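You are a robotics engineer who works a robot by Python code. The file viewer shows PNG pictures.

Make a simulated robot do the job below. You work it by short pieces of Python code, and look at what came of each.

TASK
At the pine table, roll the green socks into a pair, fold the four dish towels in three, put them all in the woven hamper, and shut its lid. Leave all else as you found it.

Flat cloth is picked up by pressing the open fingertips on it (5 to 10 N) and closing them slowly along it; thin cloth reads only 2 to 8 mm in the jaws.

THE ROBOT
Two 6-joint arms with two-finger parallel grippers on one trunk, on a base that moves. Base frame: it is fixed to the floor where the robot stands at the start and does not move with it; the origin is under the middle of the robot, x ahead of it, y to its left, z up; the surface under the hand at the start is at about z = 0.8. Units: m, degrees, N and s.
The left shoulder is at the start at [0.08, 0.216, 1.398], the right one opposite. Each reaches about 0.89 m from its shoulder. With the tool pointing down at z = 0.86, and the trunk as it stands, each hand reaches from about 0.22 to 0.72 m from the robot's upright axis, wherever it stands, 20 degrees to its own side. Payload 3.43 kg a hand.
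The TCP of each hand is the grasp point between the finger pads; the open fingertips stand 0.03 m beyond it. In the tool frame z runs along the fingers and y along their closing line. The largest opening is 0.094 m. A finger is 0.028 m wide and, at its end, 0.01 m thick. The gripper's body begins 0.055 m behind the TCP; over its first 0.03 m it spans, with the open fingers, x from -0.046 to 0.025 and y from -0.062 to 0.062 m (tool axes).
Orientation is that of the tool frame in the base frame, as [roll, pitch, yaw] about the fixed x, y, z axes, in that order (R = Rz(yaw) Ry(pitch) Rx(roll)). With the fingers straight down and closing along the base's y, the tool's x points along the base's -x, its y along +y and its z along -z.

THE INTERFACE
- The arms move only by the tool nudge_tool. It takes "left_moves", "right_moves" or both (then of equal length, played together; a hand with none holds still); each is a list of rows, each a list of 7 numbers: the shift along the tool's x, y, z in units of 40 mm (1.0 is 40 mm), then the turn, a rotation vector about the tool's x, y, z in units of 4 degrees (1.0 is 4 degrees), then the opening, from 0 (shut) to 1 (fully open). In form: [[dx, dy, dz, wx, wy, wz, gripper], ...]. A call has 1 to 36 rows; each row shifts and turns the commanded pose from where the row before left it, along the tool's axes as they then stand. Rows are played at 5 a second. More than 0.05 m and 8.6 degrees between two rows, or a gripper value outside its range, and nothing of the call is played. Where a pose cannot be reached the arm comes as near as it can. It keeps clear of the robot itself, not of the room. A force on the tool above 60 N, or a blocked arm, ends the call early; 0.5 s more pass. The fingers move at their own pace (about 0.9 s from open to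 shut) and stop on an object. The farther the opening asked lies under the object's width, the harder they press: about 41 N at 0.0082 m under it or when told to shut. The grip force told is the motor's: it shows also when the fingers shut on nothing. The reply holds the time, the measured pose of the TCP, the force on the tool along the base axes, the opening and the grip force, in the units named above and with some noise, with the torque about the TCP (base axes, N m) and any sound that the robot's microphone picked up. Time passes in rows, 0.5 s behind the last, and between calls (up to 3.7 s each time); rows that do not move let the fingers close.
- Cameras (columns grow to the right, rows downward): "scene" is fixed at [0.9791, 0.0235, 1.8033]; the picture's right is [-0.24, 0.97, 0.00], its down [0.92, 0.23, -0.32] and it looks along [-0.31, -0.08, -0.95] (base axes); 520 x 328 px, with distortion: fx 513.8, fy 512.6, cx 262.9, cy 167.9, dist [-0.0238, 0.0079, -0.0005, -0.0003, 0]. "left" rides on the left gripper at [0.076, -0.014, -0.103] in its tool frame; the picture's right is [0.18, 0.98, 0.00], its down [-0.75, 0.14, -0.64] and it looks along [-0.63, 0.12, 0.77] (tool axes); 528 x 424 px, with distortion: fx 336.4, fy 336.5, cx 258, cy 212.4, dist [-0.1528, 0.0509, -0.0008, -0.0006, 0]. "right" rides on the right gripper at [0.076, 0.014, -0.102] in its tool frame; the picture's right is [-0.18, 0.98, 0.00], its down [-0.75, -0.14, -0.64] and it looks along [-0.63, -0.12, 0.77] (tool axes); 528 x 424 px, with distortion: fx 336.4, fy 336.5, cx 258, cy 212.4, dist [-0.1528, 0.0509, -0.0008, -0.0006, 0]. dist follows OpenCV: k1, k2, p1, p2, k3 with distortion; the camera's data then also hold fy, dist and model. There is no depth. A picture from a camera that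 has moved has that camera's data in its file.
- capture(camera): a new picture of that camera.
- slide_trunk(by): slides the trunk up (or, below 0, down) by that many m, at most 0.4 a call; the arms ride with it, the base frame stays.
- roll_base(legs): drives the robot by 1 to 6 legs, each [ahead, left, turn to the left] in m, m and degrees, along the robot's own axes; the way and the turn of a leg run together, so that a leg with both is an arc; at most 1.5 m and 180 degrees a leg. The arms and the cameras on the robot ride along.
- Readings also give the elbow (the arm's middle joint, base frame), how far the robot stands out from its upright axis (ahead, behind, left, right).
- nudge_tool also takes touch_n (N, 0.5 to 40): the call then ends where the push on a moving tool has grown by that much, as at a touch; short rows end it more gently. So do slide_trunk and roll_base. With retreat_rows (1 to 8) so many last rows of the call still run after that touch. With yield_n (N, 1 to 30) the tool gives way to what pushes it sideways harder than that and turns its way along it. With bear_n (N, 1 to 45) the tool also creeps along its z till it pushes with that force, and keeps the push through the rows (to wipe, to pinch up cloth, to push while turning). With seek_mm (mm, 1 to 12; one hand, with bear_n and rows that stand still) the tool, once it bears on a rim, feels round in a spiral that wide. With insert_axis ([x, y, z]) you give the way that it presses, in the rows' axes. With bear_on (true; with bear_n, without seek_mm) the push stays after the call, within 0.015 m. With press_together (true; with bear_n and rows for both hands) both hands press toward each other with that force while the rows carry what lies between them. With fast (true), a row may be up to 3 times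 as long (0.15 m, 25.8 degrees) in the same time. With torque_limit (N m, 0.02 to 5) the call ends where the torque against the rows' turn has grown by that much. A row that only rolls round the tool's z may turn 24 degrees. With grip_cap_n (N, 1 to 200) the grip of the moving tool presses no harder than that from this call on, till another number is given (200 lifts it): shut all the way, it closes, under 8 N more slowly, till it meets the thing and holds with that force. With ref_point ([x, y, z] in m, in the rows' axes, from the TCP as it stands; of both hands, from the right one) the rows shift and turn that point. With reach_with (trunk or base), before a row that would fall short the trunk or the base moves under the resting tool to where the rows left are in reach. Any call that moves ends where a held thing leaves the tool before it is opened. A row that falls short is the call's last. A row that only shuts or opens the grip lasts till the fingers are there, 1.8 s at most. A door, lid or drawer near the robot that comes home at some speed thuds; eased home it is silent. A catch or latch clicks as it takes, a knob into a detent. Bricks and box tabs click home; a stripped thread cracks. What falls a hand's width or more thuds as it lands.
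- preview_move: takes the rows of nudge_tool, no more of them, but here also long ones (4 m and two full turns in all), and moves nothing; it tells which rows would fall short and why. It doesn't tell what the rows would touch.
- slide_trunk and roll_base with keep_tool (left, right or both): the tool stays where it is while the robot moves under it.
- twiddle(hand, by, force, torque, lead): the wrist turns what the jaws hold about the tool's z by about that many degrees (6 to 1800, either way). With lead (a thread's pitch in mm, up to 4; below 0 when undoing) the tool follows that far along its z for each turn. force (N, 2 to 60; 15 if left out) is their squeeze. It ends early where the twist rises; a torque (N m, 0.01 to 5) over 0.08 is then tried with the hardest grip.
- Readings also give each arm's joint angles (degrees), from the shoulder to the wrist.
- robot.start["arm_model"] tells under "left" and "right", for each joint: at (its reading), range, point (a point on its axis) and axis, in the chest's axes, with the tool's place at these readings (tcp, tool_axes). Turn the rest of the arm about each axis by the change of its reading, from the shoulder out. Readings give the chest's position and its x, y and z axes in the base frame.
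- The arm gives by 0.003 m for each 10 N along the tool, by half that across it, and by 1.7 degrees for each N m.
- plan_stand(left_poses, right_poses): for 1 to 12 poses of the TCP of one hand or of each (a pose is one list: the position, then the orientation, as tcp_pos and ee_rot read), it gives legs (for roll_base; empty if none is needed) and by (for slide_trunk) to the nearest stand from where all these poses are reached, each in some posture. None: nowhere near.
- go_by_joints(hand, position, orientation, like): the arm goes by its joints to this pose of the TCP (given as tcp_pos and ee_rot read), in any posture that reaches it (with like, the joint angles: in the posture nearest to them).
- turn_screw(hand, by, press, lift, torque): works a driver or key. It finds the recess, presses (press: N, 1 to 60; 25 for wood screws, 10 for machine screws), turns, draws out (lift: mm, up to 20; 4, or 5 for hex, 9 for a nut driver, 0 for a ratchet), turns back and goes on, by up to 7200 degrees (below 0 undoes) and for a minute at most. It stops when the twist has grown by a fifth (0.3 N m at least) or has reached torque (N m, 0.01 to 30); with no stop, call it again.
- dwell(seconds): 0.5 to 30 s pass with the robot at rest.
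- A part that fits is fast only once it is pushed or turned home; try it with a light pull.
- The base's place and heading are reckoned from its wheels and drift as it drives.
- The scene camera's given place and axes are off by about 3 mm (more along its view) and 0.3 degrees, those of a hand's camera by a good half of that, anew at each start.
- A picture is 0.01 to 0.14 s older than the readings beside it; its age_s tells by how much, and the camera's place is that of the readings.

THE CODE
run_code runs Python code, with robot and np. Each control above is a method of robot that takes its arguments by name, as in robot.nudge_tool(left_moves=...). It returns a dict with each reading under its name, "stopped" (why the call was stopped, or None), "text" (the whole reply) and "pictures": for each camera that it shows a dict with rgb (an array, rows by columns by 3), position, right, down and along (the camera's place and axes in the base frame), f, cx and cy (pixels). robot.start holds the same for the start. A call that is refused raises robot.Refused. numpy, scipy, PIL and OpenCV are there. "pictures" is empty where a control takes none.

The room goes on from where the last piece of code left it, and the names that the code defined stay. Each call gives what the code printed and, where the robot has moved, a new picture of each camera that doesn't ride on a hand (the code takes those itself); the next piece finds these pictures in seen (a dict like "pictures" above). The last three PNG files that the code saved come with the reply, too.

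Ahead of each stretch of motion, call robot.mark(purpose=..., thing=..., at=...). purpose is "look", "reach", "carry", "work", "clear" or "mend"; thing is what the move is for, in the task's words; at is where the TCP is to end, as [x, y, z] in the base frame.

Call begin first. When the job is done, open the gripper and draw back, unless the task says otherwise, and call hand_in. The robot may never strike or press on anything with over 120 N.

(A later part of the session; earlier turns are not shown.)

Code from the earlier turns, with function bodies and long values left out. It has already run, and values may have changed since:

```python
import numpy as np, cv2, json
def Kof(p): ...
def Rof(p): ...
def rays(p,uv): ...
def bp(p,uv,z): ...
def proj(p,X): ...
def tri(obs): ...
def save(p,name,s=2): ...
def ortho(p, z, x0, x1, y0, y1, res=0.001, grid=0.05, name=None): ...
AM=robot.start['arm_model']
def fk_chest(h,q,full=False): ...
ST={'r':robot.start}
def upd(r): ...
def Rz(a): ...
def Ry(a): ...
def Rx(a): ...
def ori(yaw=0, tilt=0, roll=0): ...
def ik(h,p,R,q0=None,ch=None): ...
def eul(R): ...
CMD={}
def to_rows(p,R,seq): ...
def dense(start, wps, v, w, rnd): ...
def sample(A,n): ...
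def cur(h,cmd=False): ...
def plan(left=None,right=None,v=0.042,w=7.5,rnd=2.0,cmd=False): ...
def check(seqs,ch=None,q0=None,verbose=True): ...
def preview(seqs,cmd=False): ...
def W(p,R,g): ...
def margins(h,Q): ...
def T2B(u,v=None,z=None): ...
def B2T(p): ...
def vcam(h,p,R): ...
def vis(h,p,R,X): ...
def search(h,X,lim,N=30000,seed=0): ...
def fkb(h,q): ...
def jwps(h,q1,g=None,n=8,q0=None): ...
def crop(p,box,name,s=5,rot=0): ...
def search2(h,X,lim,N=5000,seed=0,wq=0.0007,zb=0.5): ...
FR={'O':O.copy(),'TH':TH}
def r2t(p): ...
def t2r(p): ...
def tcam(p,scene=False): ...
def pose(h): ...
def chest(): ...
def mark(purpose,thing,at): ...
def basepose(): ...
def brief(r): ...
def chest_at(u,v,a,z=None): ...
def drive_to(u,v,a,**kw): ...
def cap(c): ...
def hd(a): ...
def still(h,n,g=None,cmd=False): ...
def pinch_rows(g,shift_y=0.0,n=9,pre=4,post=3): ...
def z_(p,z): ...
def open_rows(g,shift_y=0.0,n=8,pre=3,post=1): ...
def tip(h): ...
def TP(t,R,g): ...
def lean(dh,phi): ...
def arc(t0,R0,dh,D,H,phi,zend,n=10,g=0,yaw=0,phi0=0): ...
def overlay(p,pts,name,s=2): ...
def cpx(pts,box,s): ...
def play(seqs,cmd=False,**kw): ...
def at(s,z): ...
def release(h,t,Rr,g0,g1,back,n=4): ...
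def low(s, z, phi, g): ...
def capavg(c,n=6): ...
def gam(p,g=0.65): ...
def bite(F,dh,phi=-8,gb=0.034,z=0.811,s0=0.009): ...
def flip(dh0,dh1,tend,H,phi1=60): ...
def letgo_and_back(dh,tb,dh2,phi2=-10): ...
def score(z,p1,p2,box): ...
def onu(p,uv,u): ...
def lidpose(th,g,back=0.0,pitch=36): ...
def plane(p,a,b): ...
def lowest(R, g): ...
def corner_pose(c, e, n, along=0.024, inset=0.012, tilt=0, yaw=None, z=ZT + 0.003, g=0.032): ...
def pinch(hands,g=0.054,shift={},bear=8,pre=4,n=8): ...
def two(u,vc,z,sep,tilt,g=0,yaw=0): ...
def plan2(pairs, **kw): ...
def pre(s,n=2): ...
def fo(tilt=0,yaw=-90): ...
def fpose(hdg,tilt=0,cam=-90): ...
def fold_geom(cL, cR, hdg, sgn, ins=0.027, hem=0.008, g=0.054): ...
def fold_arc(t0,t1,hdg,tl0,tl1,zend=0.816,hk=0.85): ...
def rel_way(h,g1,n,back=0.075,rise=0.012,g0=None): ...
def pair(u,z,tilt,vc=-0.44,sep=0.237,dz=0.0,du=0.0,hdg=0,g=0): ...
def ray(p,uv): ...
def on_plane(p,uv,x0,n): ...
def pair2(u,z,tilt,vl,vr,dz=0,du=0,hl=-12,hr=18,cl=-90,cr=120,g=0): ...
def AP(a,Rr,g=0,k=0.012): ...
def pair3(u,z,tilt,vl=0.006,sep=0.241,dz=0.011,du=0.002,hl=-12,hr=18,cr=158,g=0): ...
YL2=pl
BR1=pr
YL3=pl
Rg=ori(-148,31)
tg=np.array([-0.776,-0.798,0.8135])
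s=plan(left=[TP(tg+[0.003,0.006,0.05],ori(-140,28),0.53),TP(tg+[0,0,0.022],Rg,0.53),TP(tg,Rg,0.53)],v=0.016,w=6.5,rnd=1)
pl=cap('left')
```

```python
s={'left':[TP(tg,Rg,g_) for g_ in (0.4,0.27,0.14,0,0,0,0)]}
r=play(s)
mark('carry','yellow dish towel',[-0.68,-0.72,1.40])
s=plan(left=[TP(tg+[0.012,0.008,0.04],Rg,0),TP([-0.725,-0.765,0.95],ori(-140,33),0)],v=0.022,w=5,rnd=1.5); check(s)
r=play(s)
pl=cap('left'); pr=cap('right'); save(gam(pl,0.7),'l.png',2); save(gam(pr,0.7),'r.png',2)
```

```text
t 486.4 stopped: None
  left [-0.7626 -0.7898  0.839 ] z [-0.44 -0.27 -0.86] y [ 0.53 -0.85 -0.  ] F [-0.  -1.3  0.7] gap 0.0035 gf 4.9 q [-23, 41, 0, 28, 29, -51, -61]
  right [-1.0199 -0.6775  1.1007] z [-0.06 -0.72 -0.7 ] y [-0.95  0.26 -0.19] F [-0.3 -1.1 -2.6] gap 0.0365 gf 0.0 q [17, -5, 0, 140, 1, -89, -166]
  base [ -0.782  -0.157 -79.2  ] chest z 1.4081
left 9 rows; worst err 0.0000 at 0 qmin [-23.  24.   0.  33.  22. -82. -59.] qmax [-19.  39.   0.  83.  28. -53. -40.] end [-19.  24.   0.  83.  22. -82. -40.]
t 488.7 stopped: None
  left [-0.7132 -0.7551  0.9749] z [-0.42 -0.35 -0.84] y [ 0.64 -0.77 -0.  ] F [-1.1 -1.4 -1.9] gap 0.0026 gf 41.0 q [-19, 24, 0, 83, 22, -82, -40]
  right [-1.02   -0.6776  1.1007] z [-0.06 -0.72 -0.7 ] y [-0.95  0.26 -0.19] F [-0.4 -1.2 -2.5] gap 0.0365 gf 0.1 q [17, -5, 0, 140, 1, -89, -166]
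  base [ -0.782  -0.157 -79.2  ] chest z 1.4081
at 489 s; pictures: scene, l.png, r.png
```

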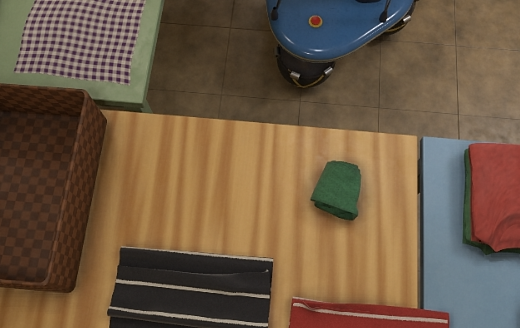

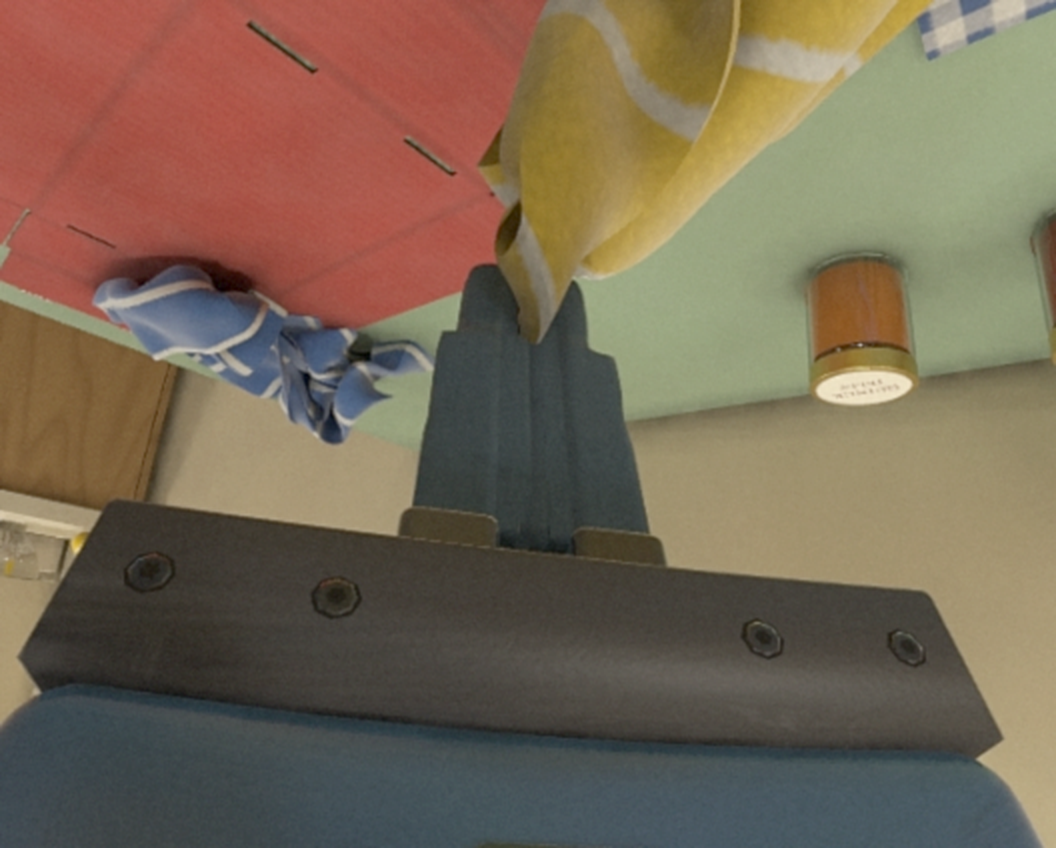

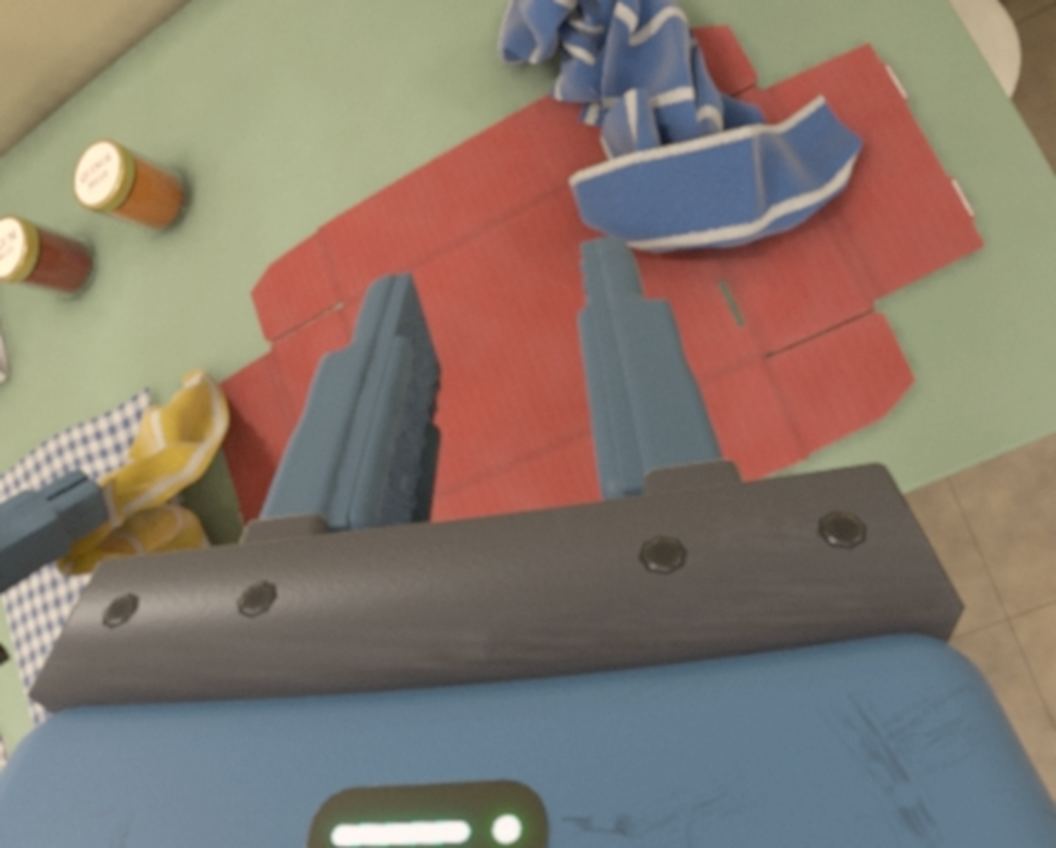

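```python
STAND=(-0.265,-0.238,-9.7)
def rel(w,dz=0,frm=STAND):
    u,v,a=basepose(); Q=Rz(a-frm[2]); p,Rr,g=w
    return (Q@(p-[frm[0],frm[1],0])+[u,v,dz],Q@Rr,g)
wl=[TP([-0.68,-0.745,1.08],ori(-132,42),0),TP([-0.66,-0.735,1.22],fpose(-122,52,-30),0),TP([-0.65,-0.73,1.33],fpose(-118,62,-55),0),rel(TP([0.30,-0.14,1.45],fpose(-50,67,-80),0),-0.09)]
wr=[TP([-1.0,-0.72,1.08],fpose(-80,52,120),0.5),TP([-0.92,-0.76,1.05],fpose(-45,70,50),0.5),rel(TP([0.30,-0.42,1.09],ori(72,80),0.55),-0.09)]
s=plan(left=wl,right=wr,v=0.03,w=8.3); check(s)
print([np.round(a[0]-b[0],2) for a,b in zip(s['left'][::4],s['right'][::4])])
r=play(s)
r=upd(robot.slide_trunk(by=0.09)); CMD.clear()
pl=cap('left'); pr=cap('right'); save(gam(pl,0.7),'l.png',2); save(gam(pr,0.7),'r.png',2)
```

```text
left 22 rows; worst err 0.0000 at 11 qmin [ -19.   21.    0.   84.   22. -110.  -86.] qmax [ 22.  37.   0. 137.  60. -82. -31.] end [  22.   37.    0.  137.   60. -110.  -86.]
right 22 rows; worst err 0.0000 at 0 qmin [  11.   -5.    0.   67.    2.  -93. -164.] qmax [ 27.  22.   0. 140.  80. -75. -92.] end [ 11.  22.   0.  67.  80. -93. -92.]
[array([ 0.31, -0.08, -0.12]), array([ 0.33, -0.04, -0.02]), array([ 0.32, -0.01,  0.11]), array([0.3 , 0.03, 0.24]), array([0.29, 0.07, 0.32]), array([0.3 , 0.12, 0.36])]
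t 494.4 stopped: None
  left [-0.4783 -0.627   1.3734] z [-0.45 -0.8  -0.39] y [-0.04 -0.42  0.91] F [-2.  -2.9 -3. ] gap 0.0023 gf 41.1 q [22, 37, 0, 137, 60, -110, -86]
  right [-0.7842 -0.7514  1.0061] z [ 0.98  0.04 -0.17] y [-0.04  1.   -0.01] F [-1.2 -1.1  1.2] gap 0.0513 gf 0.0 q [11, 22, 0, 67, 80, -92, -92]
  base [ -0.782  -0.157 -79.2  ] chest z 1.4081
at 497 s; pictures: scene, l.png, r.png
```

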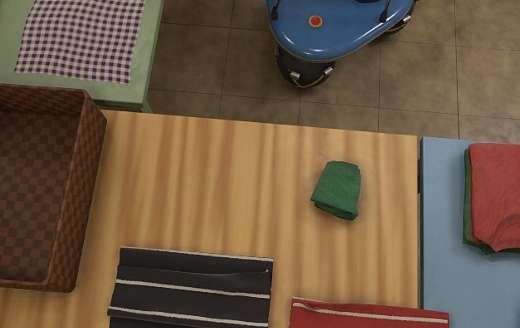

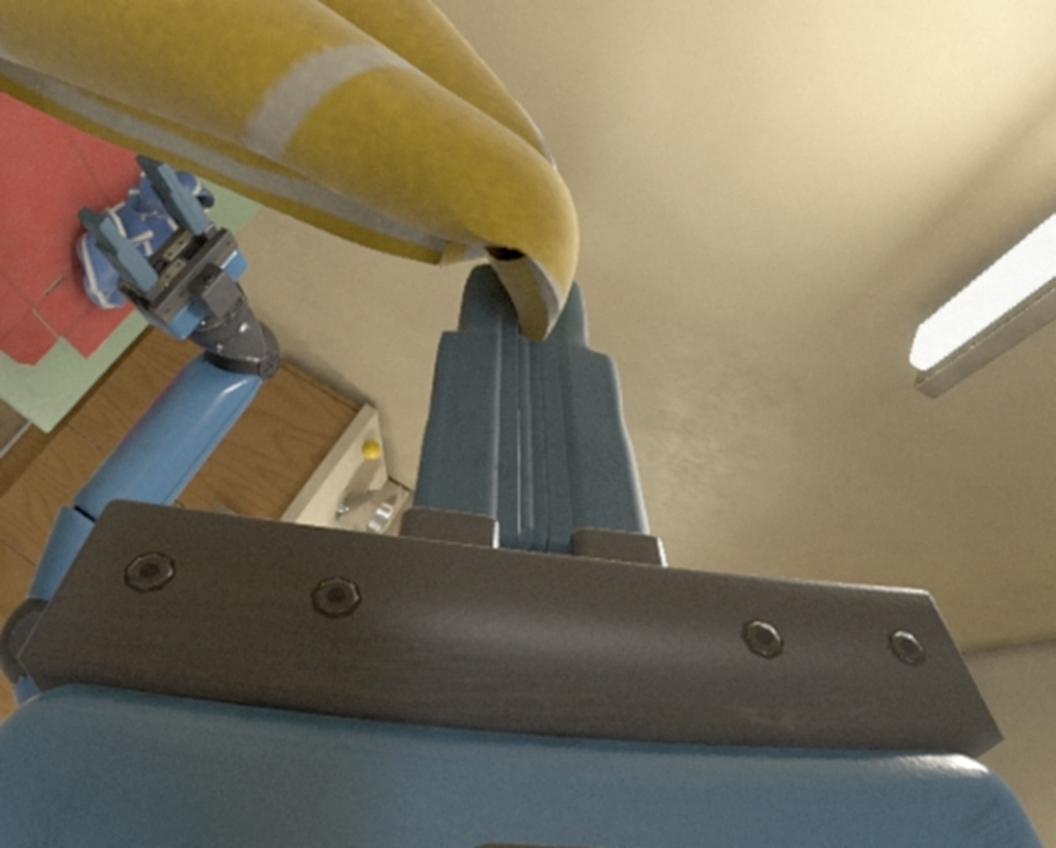

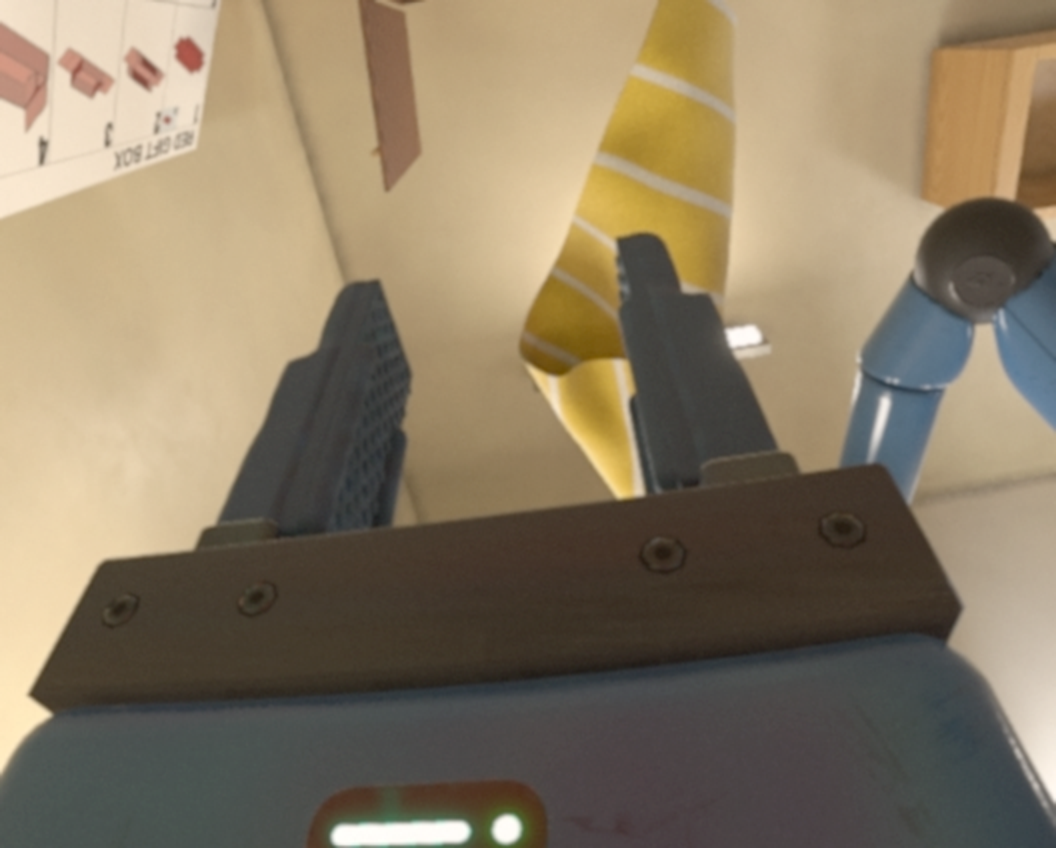

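```python
def drive_via(poses,**kw):
    u0,v0,a0=basepose(); legs=[]
    for u,v,a in poses:
        th=(a-a0+180)%360-180; d=Rz(-(a0+th/2))@np.array([u-u0,v-v0,0]); t=np.radians(th)
        if abs(t)>1e-3: d=d*(t/2)/np.sin(t/2)
        legs.append([float(d[0]),float(d[1]),float(th)]); u0,v0,a0=u,v,a
    r=upd(robot.roll_base(legs=legs,**kw)); CMD.clear(); brief(r); return r
mark('carry','yellow dish towel',[0.27,-0.12,1.46])
r=drive_via([(-0.54,-0.17,-44),(-0.275,-0.238,-9.7)])
ps=cap('scene'); pr=cap('right'); pl=cap('left'); save(gam(pr,0.7),'r.png',2); save(gam(ps,0.7),'s.png',2)
p,Rr=pose('right'); t=tip('right'); print(proj(ps,np.array([t+Rr[:,1]*0.031,t-Rr[:,1]*0.031])))
```

```text
t 502.6 stopped: None
  left [ 0.2642 -0.1331  1.4618] z [ 0.57 -0.72 -0.39] y [ 0.37 -0.2   0.91] F [ 0.3 -4.3 -2.9] gap 0.0023 gf 41.0 q [22, 37, 0, 137, 60, -110, -86]
  right [ 0.2619 -0.4633  1.0954] z [ 0.34  0.93 -0.17] y [-0.94  0.34 -0.  ] F [ 1.4 -1.4  0.2] gap 0.0513 gf 0.0 q [11, 22, 0, 67, 80, -93, -92]
  base [ -0.29   -0.239 -11.7  ] chest z 1.4983
[[185.1802 192.0577]
 [164.6549 230.3113]]
at 504 s; pictures: scene, r.png, s.png
```

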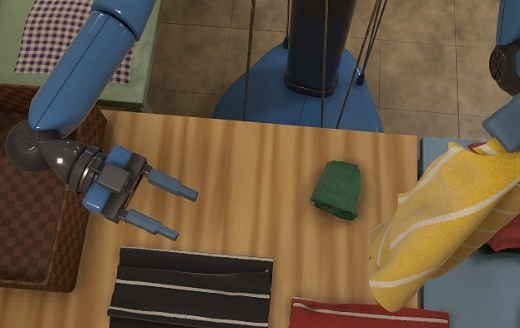

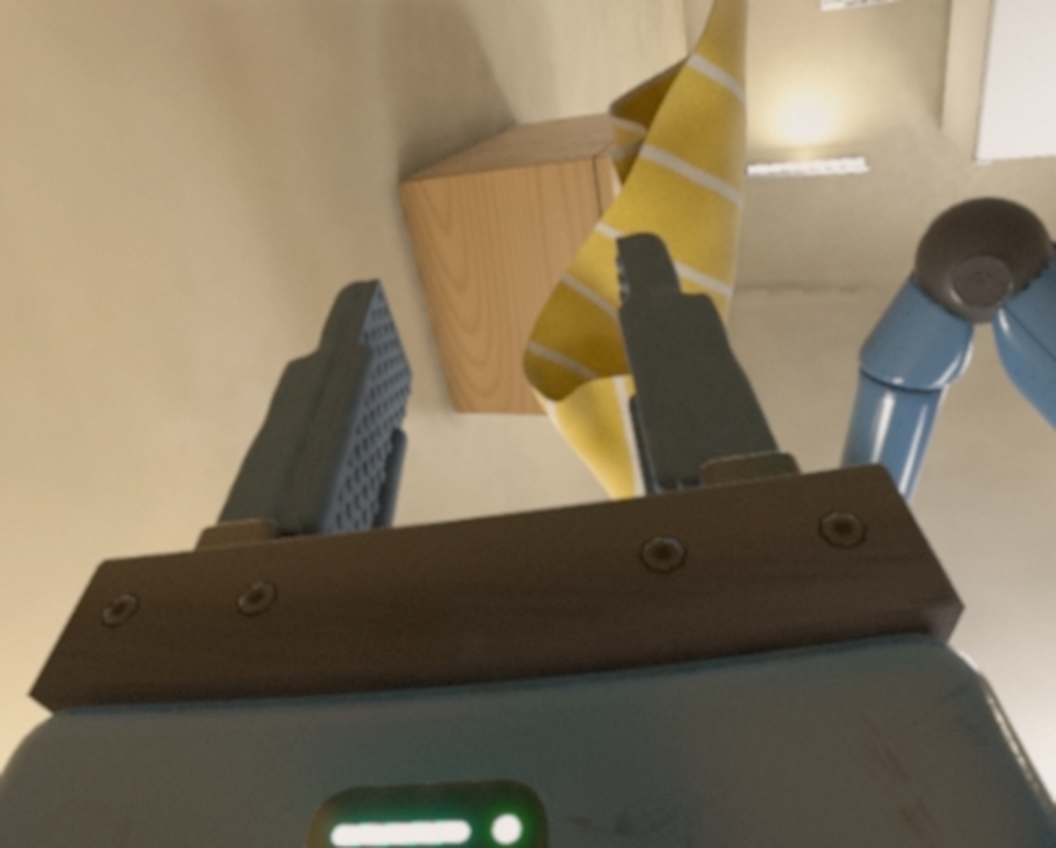

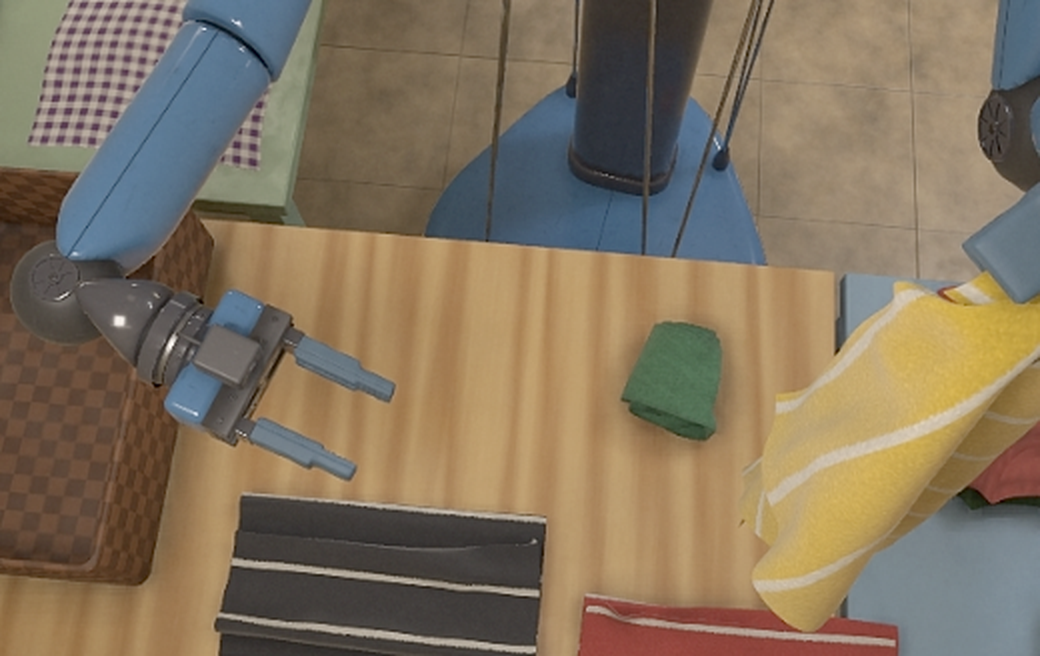

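```python
print(FR)
ps=capavg('scene',4); crop(ps,(130,160,210,250),'s.png',10); crop(ps,(265,30,365,130),'b.png',8)
```

```text
{'O': array([0.503, 0.238, 0.   ]), 'TH': 9.0}
at 508 s; pictures: s.png, b.png
```

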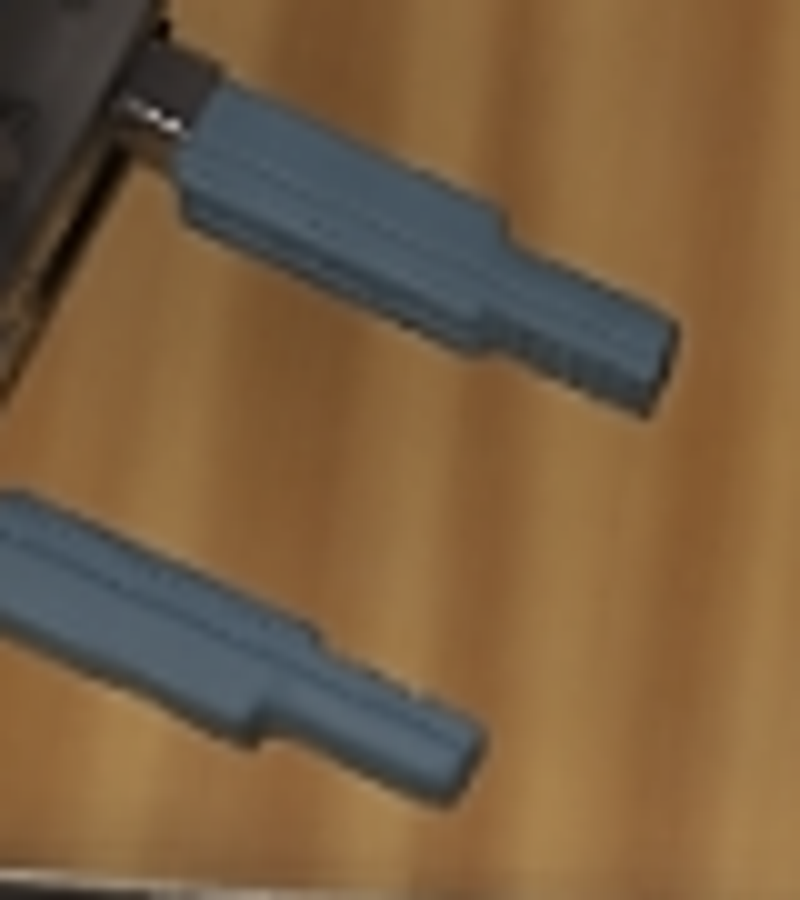

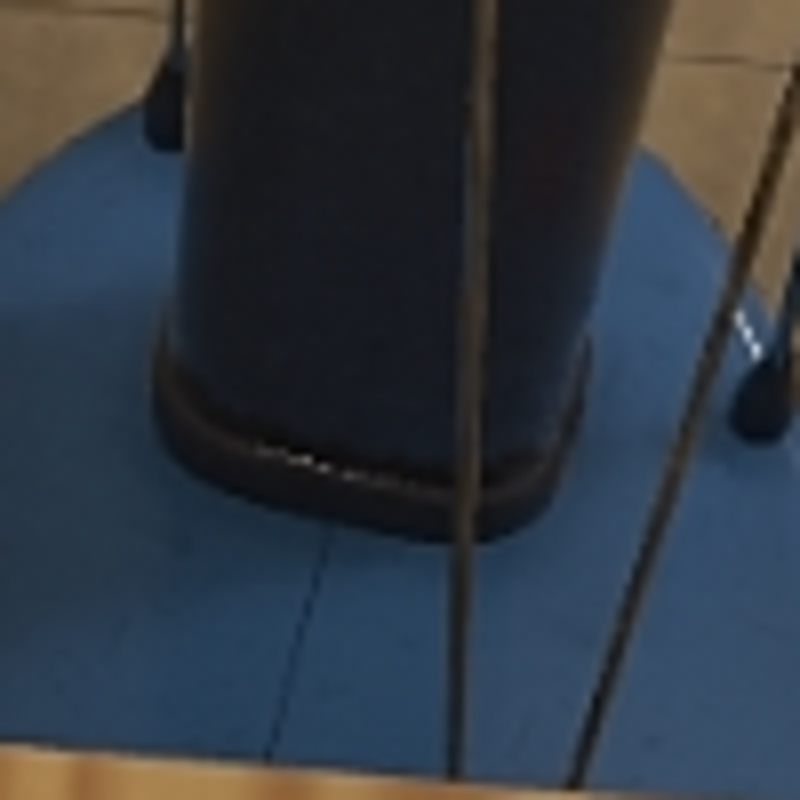

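```python
t=tip('right'); obs=bp(ps,(185.7,216.0),t[2])[0]; print('hand obs-pred',obs-t)
old=bp(ps,[(358,83.5),(283.5,48.5),(302,101.5)],0.3); new=bp(ps,[(360.2,81.2),(285.6,43.7),(306.2,95.6)],0.3); print((new-old).round(4))
db=(new-old).mean(0)[:2]+np.array([-0.265,-0.238])+[0.001,0.002]-np.array(basepose()[:2]); print('base obs-pred',db)
```

```text
hand obs-pred [0.006  0.0161 0.    ]
[[-0.0091  0.007   0.    ]
 [-0.0192  0.0057  0.    ]
 [-0.0223  0.0122  0.    ]]
base obs-pred [0.0092 0.0115]
at 508 s; pictures: none, as the robot has not moved
```

```python
def fix_frame(c,d,dth):
    c=z_(c,0); d=np.r_[d[:2],0]; TH=FR['TH']-dth
    FR['O']=FR['O']-Rz(TH)@(c+d-Rz(dth)@c); FR['TH']=TH; CMD.clear()
fix_frame(tip('right'),[0.0065,0.016],0.4); print(basepose(),tip('right'))
ps=cap('scene'); pr=cap('right'); pl=cap('left'); crop(gam(pr,0.7),(230,0,400,270),'r.png',4); crop(gam(ps,0.7),(350,110,520,328),'s.png',5); save(gam(pl,0.7),'l.png',2)
```

```text
(np.float64(-0.28494206578599557), np.float64(-0.22709384161143809), -11.3) [ 0.2785 -0.4195  1.0902]
at 508 s; pictures: r.png, s.png, l.png
```

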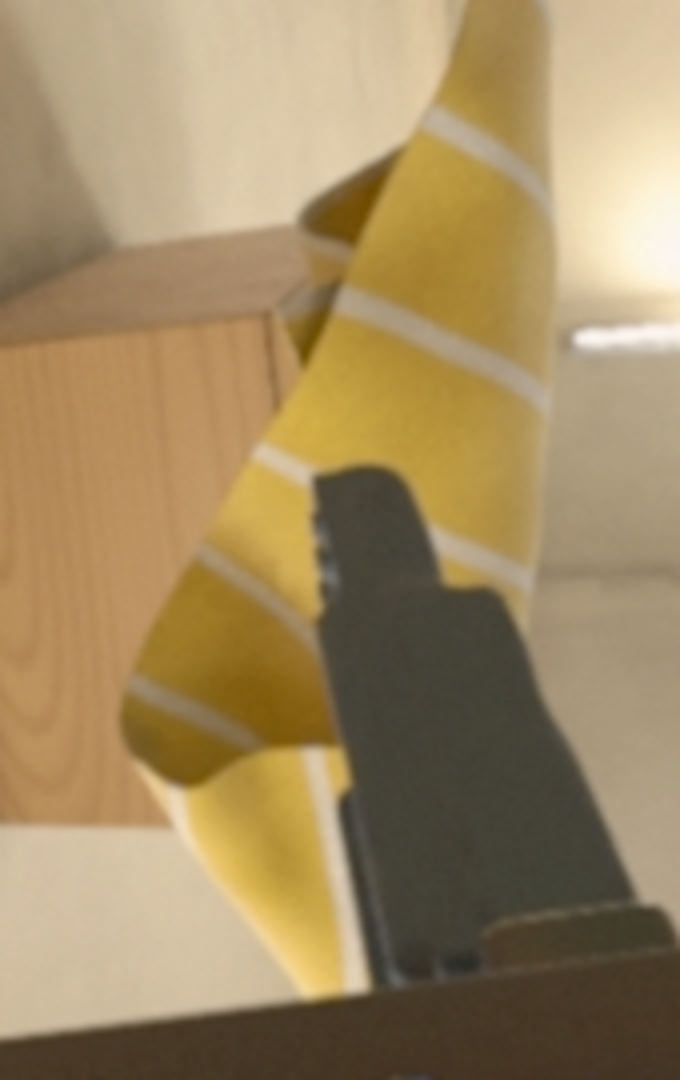

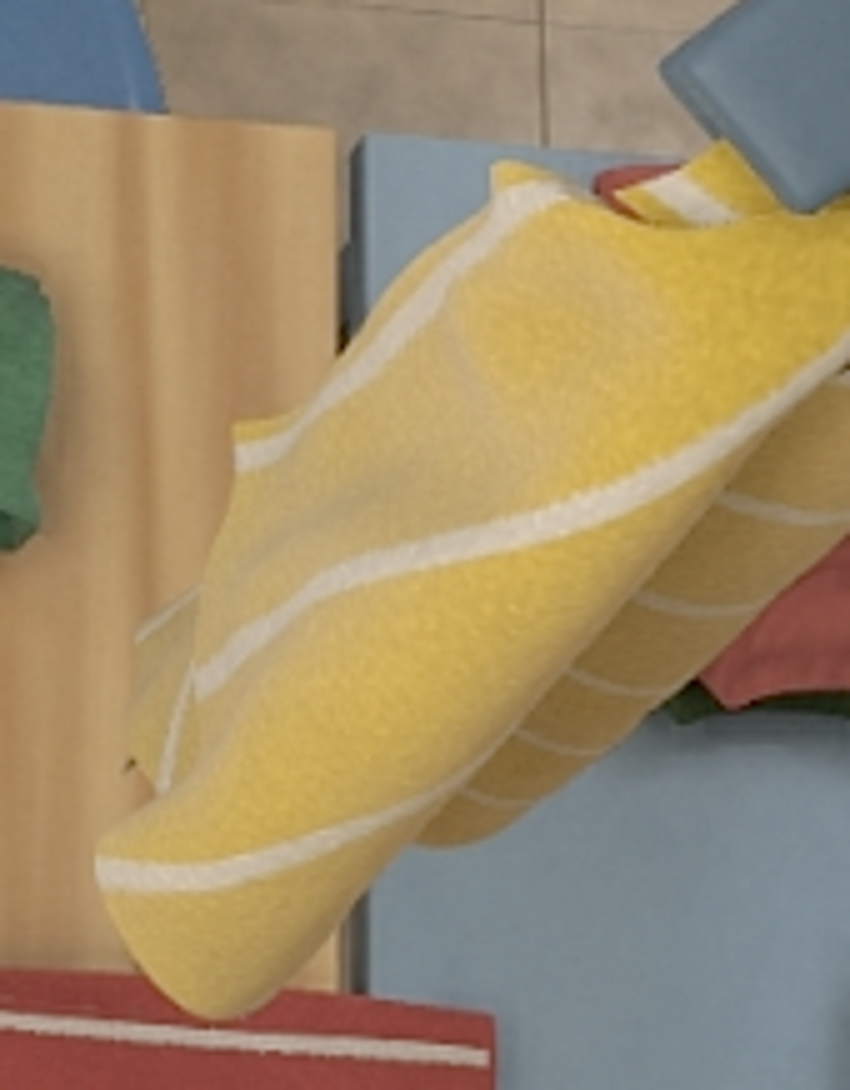

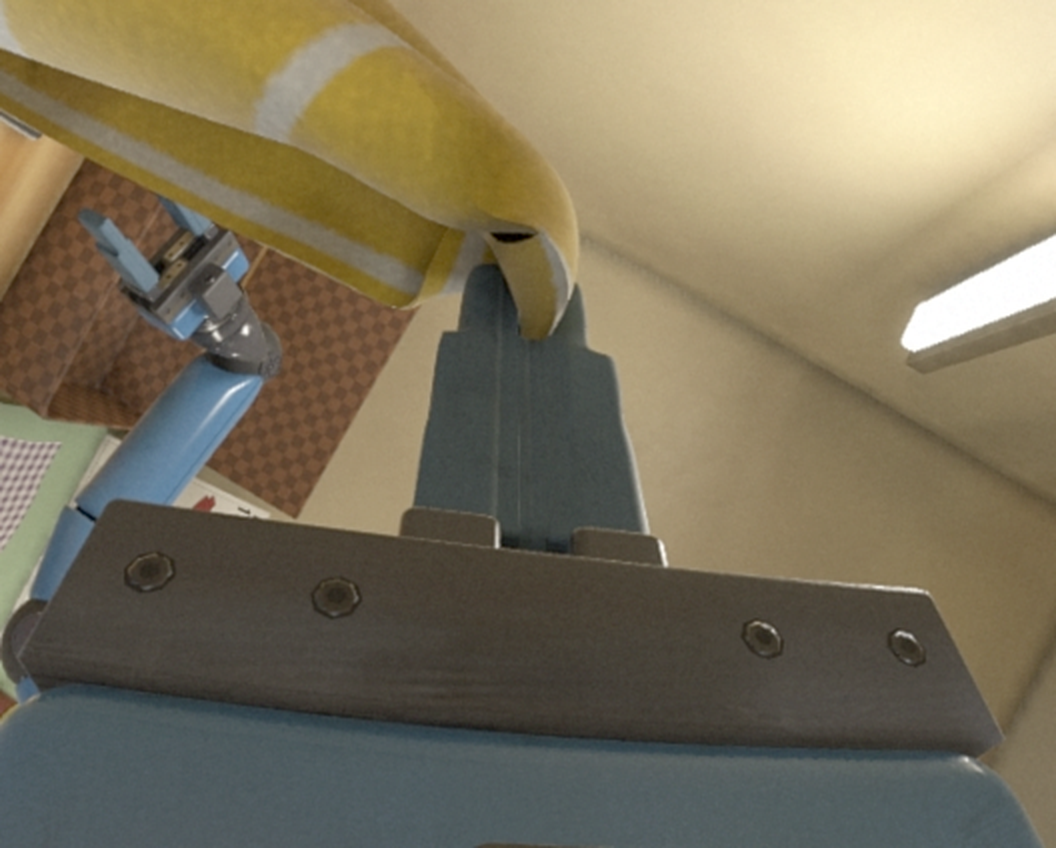

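```python
ps=cap('scene'); pr=cap('right'); pl=cap('left')
save(ps,'s.png',2); save(pr,'r.png',2); save(pl,'l.png',2)
```

```text
at 508 s; pictures: s.png, r.png, l.png
```

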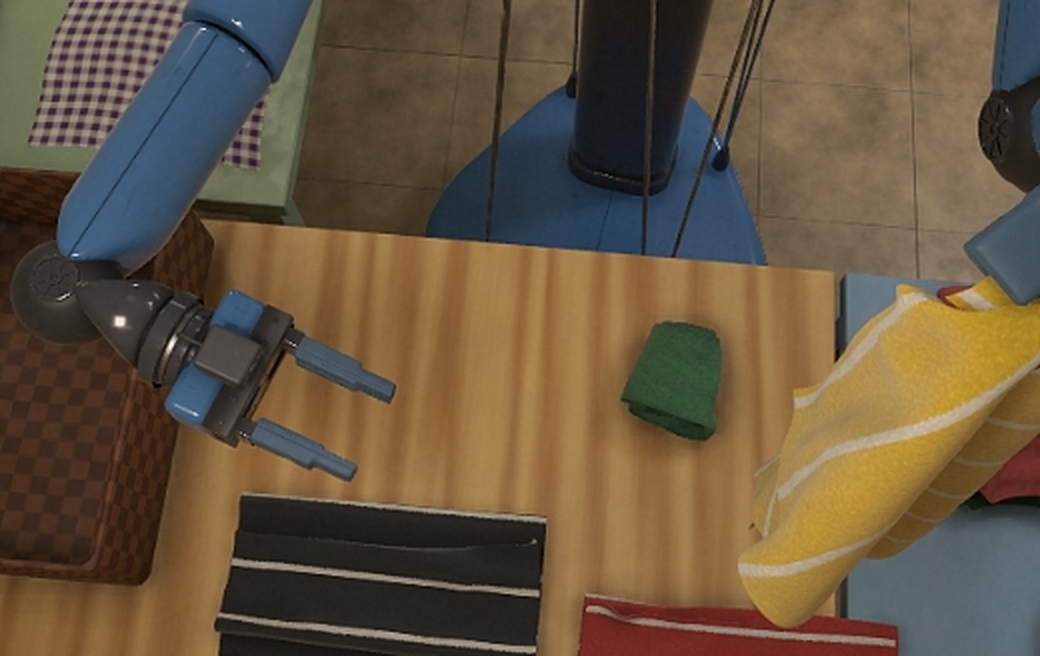

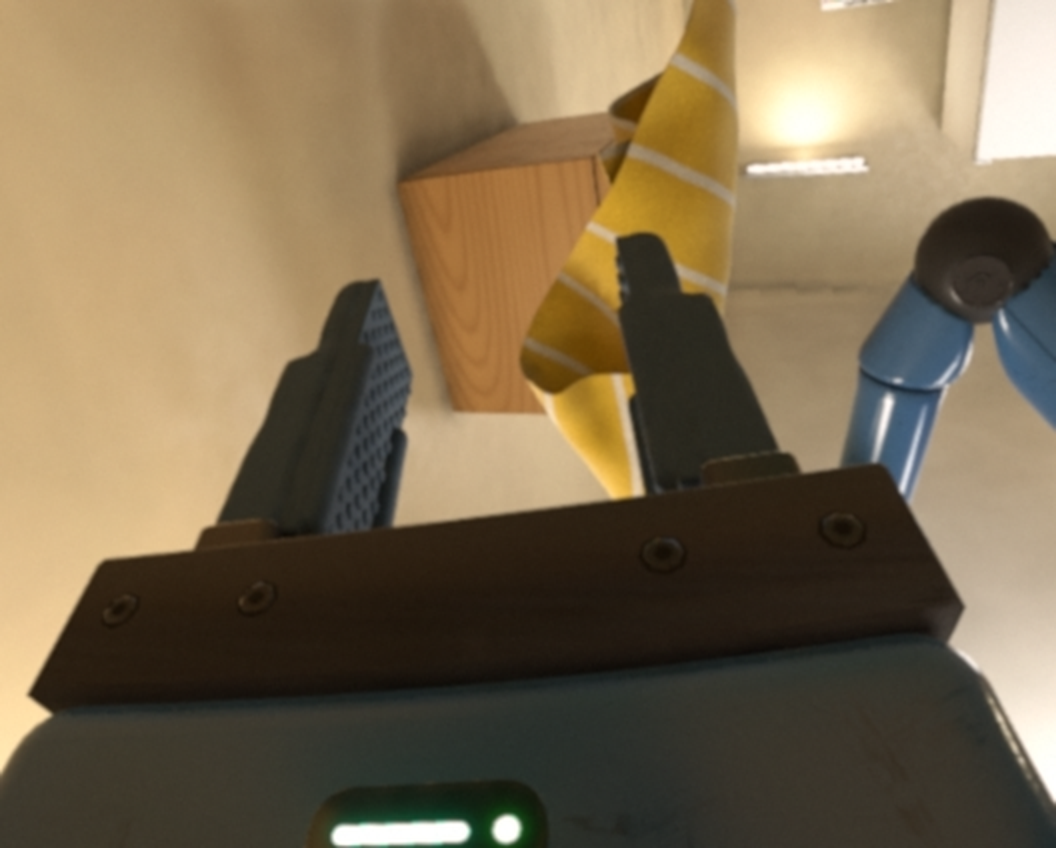

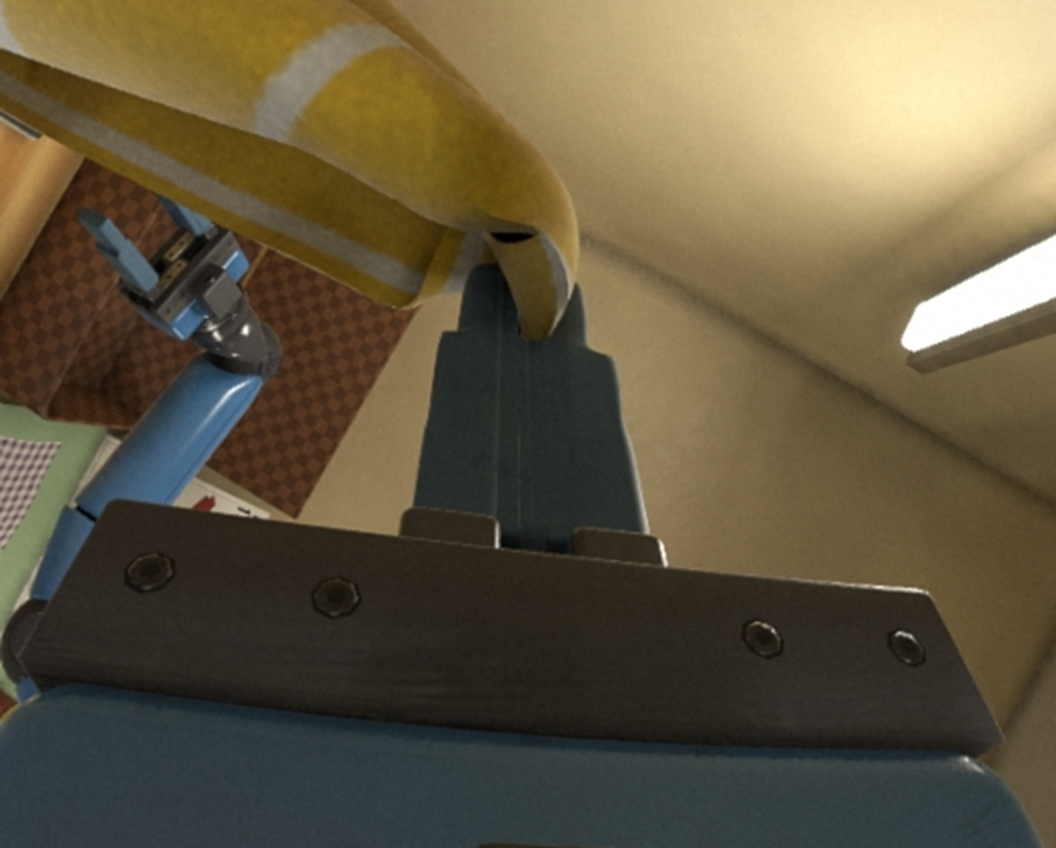

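```python
for z in (1.16,1.18,1.2,1.22,1.24):
    X=bp(ps,(396.7,194.8),z); print(z,np.round(X,4),np.round(proj(pr,[X]),1),np.round(proj(pl,[X]),1))
print(tri([(ps,(396.7,194.8)),(pr,(322,186))]))
print(tri([(ps,(398,202.5)),(pr,(310,187))]))
print(tip('left'),tip('right'),basepose(),chest())
crop(ps,(350,110,520,328),'s.png',5)
crop(pr,(240,0,400,260),'r.png',4)
```

```text
1.16 [[ 0.2413 -0.1378  1.16  ]] [[379.6 118.5]] [[-10000. -10000.]]
1.18 [[ 0.2474 -0.1427  1.18  ]] [[374.6 135.9]] [[-185.5  -16.8]]
1.2 [[ 0.2534 -0.1476  1.2   ]] [[369.7 152.8]] [[-127.8    3.7]]
1.22 [[ 0.2594 -0.1525  1.22  ]] [[364.8 169.2]] [[-81.9  18.8]]
1.24 [[ 0.2655 -0.1574  1.24  ]] [[360.  185.1]] [[-43.   30.4]]
(array([ 0.2915, -0.1625,  1.2456]), [0.023386989710018992, 0.023386989710018805])
(array([ 0.3042, -0.163 ,  1.2472]), [0.026793007189896224, 0.02679300718989619])
[ 0.2858 -0.1387  1.45  ] [ 0.2785 -0.4195  1.0902] (np.float64(-0.28494206578599557), np.float64(-0.22709384161143809), -11.3) (array([-0.2826, -0.2251,  1.4983]), array([[ 0.981 ,  0.1942,  0.0022],
       [-0.1942,  0.981 ,  0.0006],
       [-0.002 , -0.001 ,  1.    ]]))
at 508 s; pictures: s.png, r.png
```

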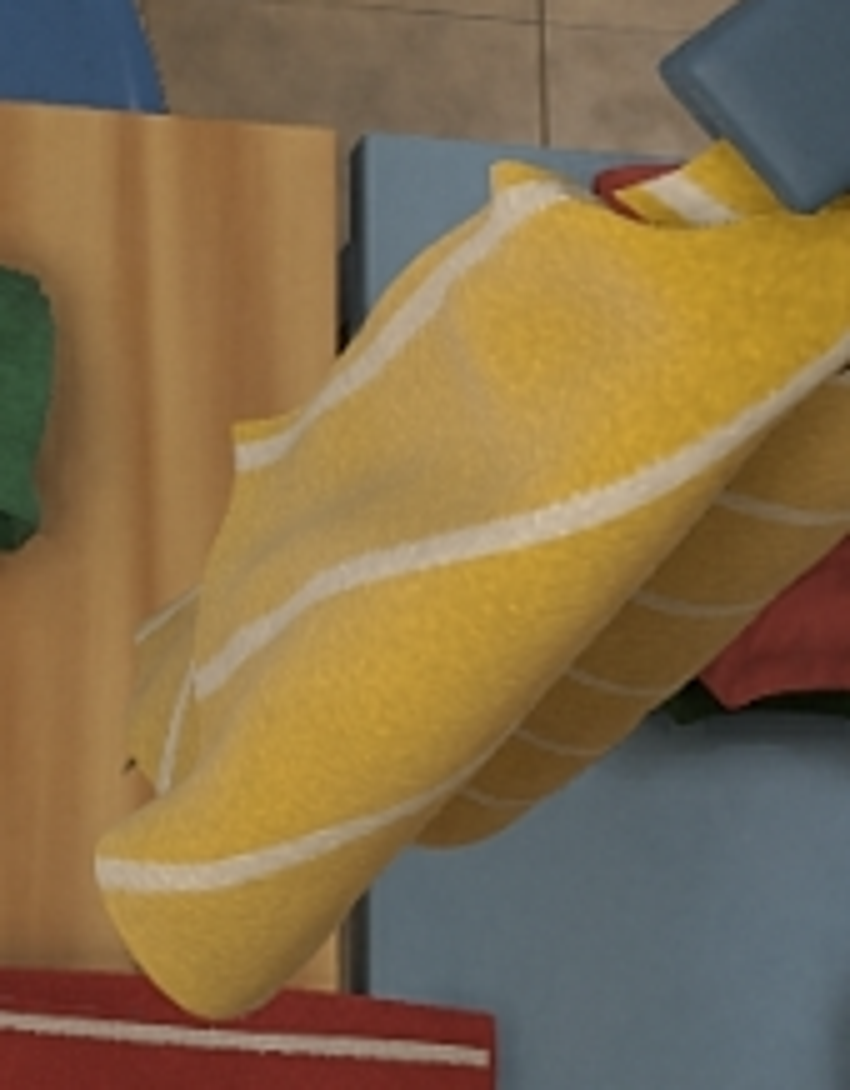

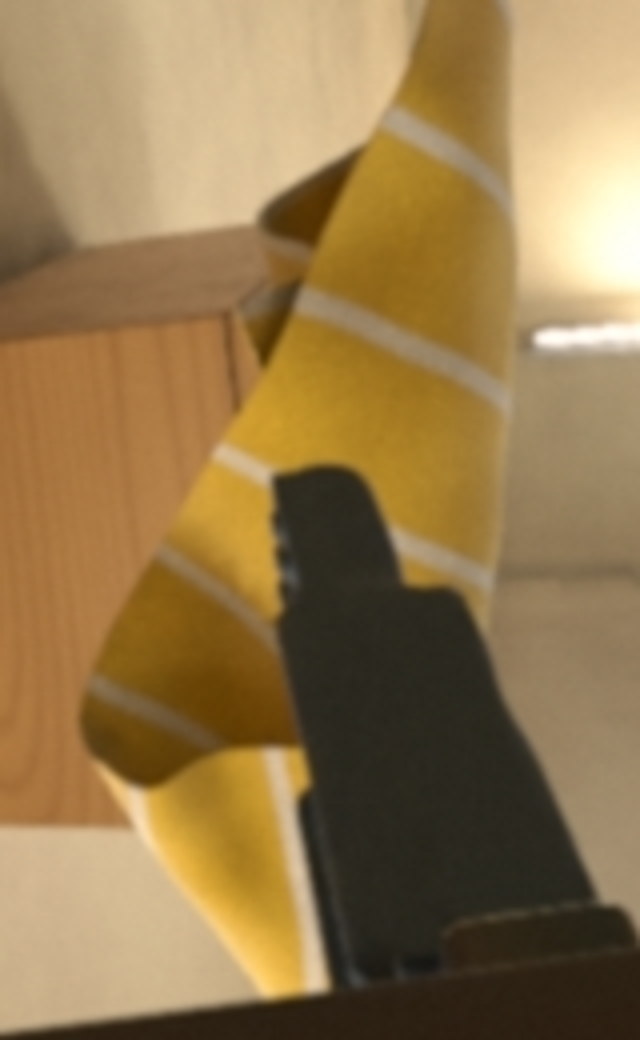

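```python
a=tri([(ps,(390.6,248)),(pr,(308.3,187))]); print(a)
b=tri([(ps,(369.4,284)),(pr,(274,196.8))]); print(b)
print(np.linalg.norm(a[0]-b[0]))
for z in np.arange(1.20,1.29,0.01):
    X=bp(ps,(397.2,201),z)[0] if np.ndim(bp(ps,(397.2,201),z))>1 else bp(ps,(397.2,201),z); print(round(z,2),np.round(X,4),np.round(np.linalg.norm(X-a[0]),4),np.round(proj(pr,[X]),1))
```

```text
(array([ 0.3298, -0.1644,  1.2405]), [0.002531110051678785, 0.002531110051678644])
(array([ 0.3711, -0.1876,  1.2433]), [0.0025048845016764814, 0.0025048845016765477])
0.04742118950017742
1.2 [ 0.2612 -0.1469  1.2   ] 0.0816 [[363.3 152.7]]
1.21 [ 0.2641 -0.1494  1.21  ] 0.074 [[361.1 160.9]]
1.22 [ 0.267  -0.1518  1.22  ] 0.0673 [[358.8 169. ]]
1.23 [ 0.2699 -0.1543  1.23  ] 0.0617 [[356.6 177. ]]
1.24 [ 0.2728 -0.1568  1.24  ] 0.0576 [[354.4 184.8]]
1.25 [ 0.2757 -0.1592  1.25  ] 0.0552 [[352.2 192.5]]
1.26 [ 0.2786 -0.1617  1.26  ] 0.0549 [[350.  200.1]]
1.27 [ 0.2814 -0.1641  1.27  ] 0.0567 [[347.9 207.5]]
1.28 [ 0.2843 -0.1666  1.28  ] 0.0603 [[345.8 214.8]]
1.29 [ 0.2872 -0.1691  1.29  ] 0.0655 [[343.7 222. ]]
at 508 s; pictures: none, as the robot has not moved
```

```python
pL,RL=pose('left'); tL=tip('left'); C0=np.array([0.2655,-0.157,1.24])
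print(ST['r']['left_joint angles'],ST['r']['right_joint angles']); print(np.array(AM['left']['range']))
for turn in (20,30,40,50):
  for T in ([0.32,-0.26,1.45],[0.35,-0.26,1.45],[0.35,-0.21,1.45],[0.35,-0.26,1.40]):
    R=Rz(turn)@RL; w=TP(T,R,0); q,e=ik('left',w[0],w[1])
    c=np.array(T)+Rz(turn)@(C0-tL); h=-7+turn
    w1=TP(c-0.08*hd(h)+[0,0,0.009],ori(h,90),0.5); q1,e1=ik('right',w1[0],w1[1])
    w2=TP(c+0.024*hd(h)+[0,0,0.009],ori(h,90),0.5); q2,e2=ik('right',w2[0],w2[1],q1)
    print(turn,T,'L',q.round(),round(e,4),'R',q1.round(),round(e1,4),q2.round(),round(e2,4))
```

```text
[22.0, 37.1, 0.0, 136.7, 60.1, -110.1, -86.0] [11.3, 21.6, 0.0, 67.3, 80.1, -92.6, -91.9]
[[-107.  107.]
 [ -66.  124.]
 [   0.    0.]
 [   2.  147.]
 [-164.  164.]
 [-115.  115.]
 [-172.  172.]]
20 [0.32, -0.26, 1.45] L [ -10.   37.    0.  136.   10. -107.  -81.] 0.0 R [-33. -11.   0. 129. -18. -29.  16.] 0.0 [-30.   5.   0. 112. -14. -27.  12.] 0.0
20 [0.35, -0.26, 1.45] L [  -9.   39.    0.  131.   11. -103.  -82.] 0.0 R [-31.  -7.   0. 124. -13. -28.  12.] 0.0 [-29.   9.   0. 106. -11. -26.  10.] 0.0
20 [0.35, -0.21, 1.45] L [  -0.   38.    0.  134.   19. -105.  -83.] 0.0 R [-39.  -3.   0. 121. -30. -31.  26.] 0.0 [-35.  12.   0. 103. -26. -27.  23.] 0.0
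20 [0.35, -0.26, 1.4] L [ -9.  30.   0. 132.  11. -95. -84.] 0.0 R [-31.  -9.   0. 117. -20. -19.  19.] 0.0 [-29.   7.   0.  99. -16. -17.  15.] 0.0
30 [0.32, -0.26, 1.45] L [ -17.   37.    0.  137.   -7. -107.  -79.] 0.0 R [-20. -10.   0. 128.  28. -31. -25.] 0.0 [-24.   6.   0. 111.  22. -28. -19.] 0.0
30 [0.35, -0.26, 1.45] L [ -15.   38.    0.  131.   -4. -103.  -79.] 0.0 R [-19.  -5.   0. 123.  30. -31. -26.] 0.0 [-23.  10.   0. 105.  25. -27. -22.] 0.0
30 [0.35, -0.21, 1.45] L [  -7.   37.    0.  135.    3. -106.  -81.] 0.0 R [-29.  -4.   0. 121.  12. -28. -11.] 0.0 [-30.  12.   0. 102.  10. -25.  -9.] 0.0
30 [0.35, -0.26, 1.4] L [-15.  30.   0. 132.  -4. -95. -79.] 0.0 R [-19.  -8.   0. 116.  40. -23. -38.] 0.0 [-23.   8.   0.  98.  35. -20. -33.] 0.0
40 [0.32, -0.26, 1.45] L [ -24.   38.    0.  135.  -22. -106.  -77.] 0.0 R [-10.  -6.   0. 124.  56. -43. -47.] 0.0 [-19.   8.   0. 108.  48. -36. -42.] 0.0
40 [0.35, -0.26, 1.45] L [ -21.   39.    0.  130.  -19. -102.  -76.] 0.0 R [-10.  -1.   0. 119.  56. -43. -47.] 0.0 [-18.  12.   0. 102.  50. -35. -44.] 0.0
40 [0.35, -0.21, 1.45] L [ -13.   38.    0.  134.  -12. -105.  -78.] 0.0 R [-19.  -1.   0. 118.  46. -37. -40.] 0.0 [-25.  14.   0. 100.  41. -30. -37.] 0.0
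40 [0.35, -0.26, 1.4] L [-21.  31.   0. 130. -19. -95. -74.] 0.0 R [-10.  -3.   0. 112.  65. -38. -59.] 0.0 [-18.  11.   0.  95.  61. -30. -58.] 0.0
50 [0.32, -0.26, 1.45] L [ -29.   38.    0.  131.  -36. -105.  -73.] 0.0 R [ -3.   1.   0. 117.  70. -56. -57.] 0.0 [-14.  12.   0. 103.  64. -46. -55.] 0.0
50 [0.35, -0.26, 1.45] L [ -26.   40.    0.  126.  -33. -102.  -72.] 0.0 R [ -3.   5.   0. 111.  70. -55. -57.] 0.0 [-14.  16.   0.  97.  66. -45. -57.] 0.0
50 [0.35, -0.21, 1.45] L [ -19.   38.    0.  132.  -27. -104.  -75.] 0.0 R [-11.   5.   0. 112.  64. -49. -54.] 0.0 [-20.  17.   0.  95.  61. -40. -54.] 0.0
50 [0.35, -0.26, 1.4] L [-26.  32.   0. 127. -33. -95. -68.] 0.0 R [ -3.   3.   0. 104.  76. -53. -68.] 0.0 [-14.  15.   0.  90.  74. -42. -69.] 0.0
at 508 s; pictures: none, as the robot has not moved
```

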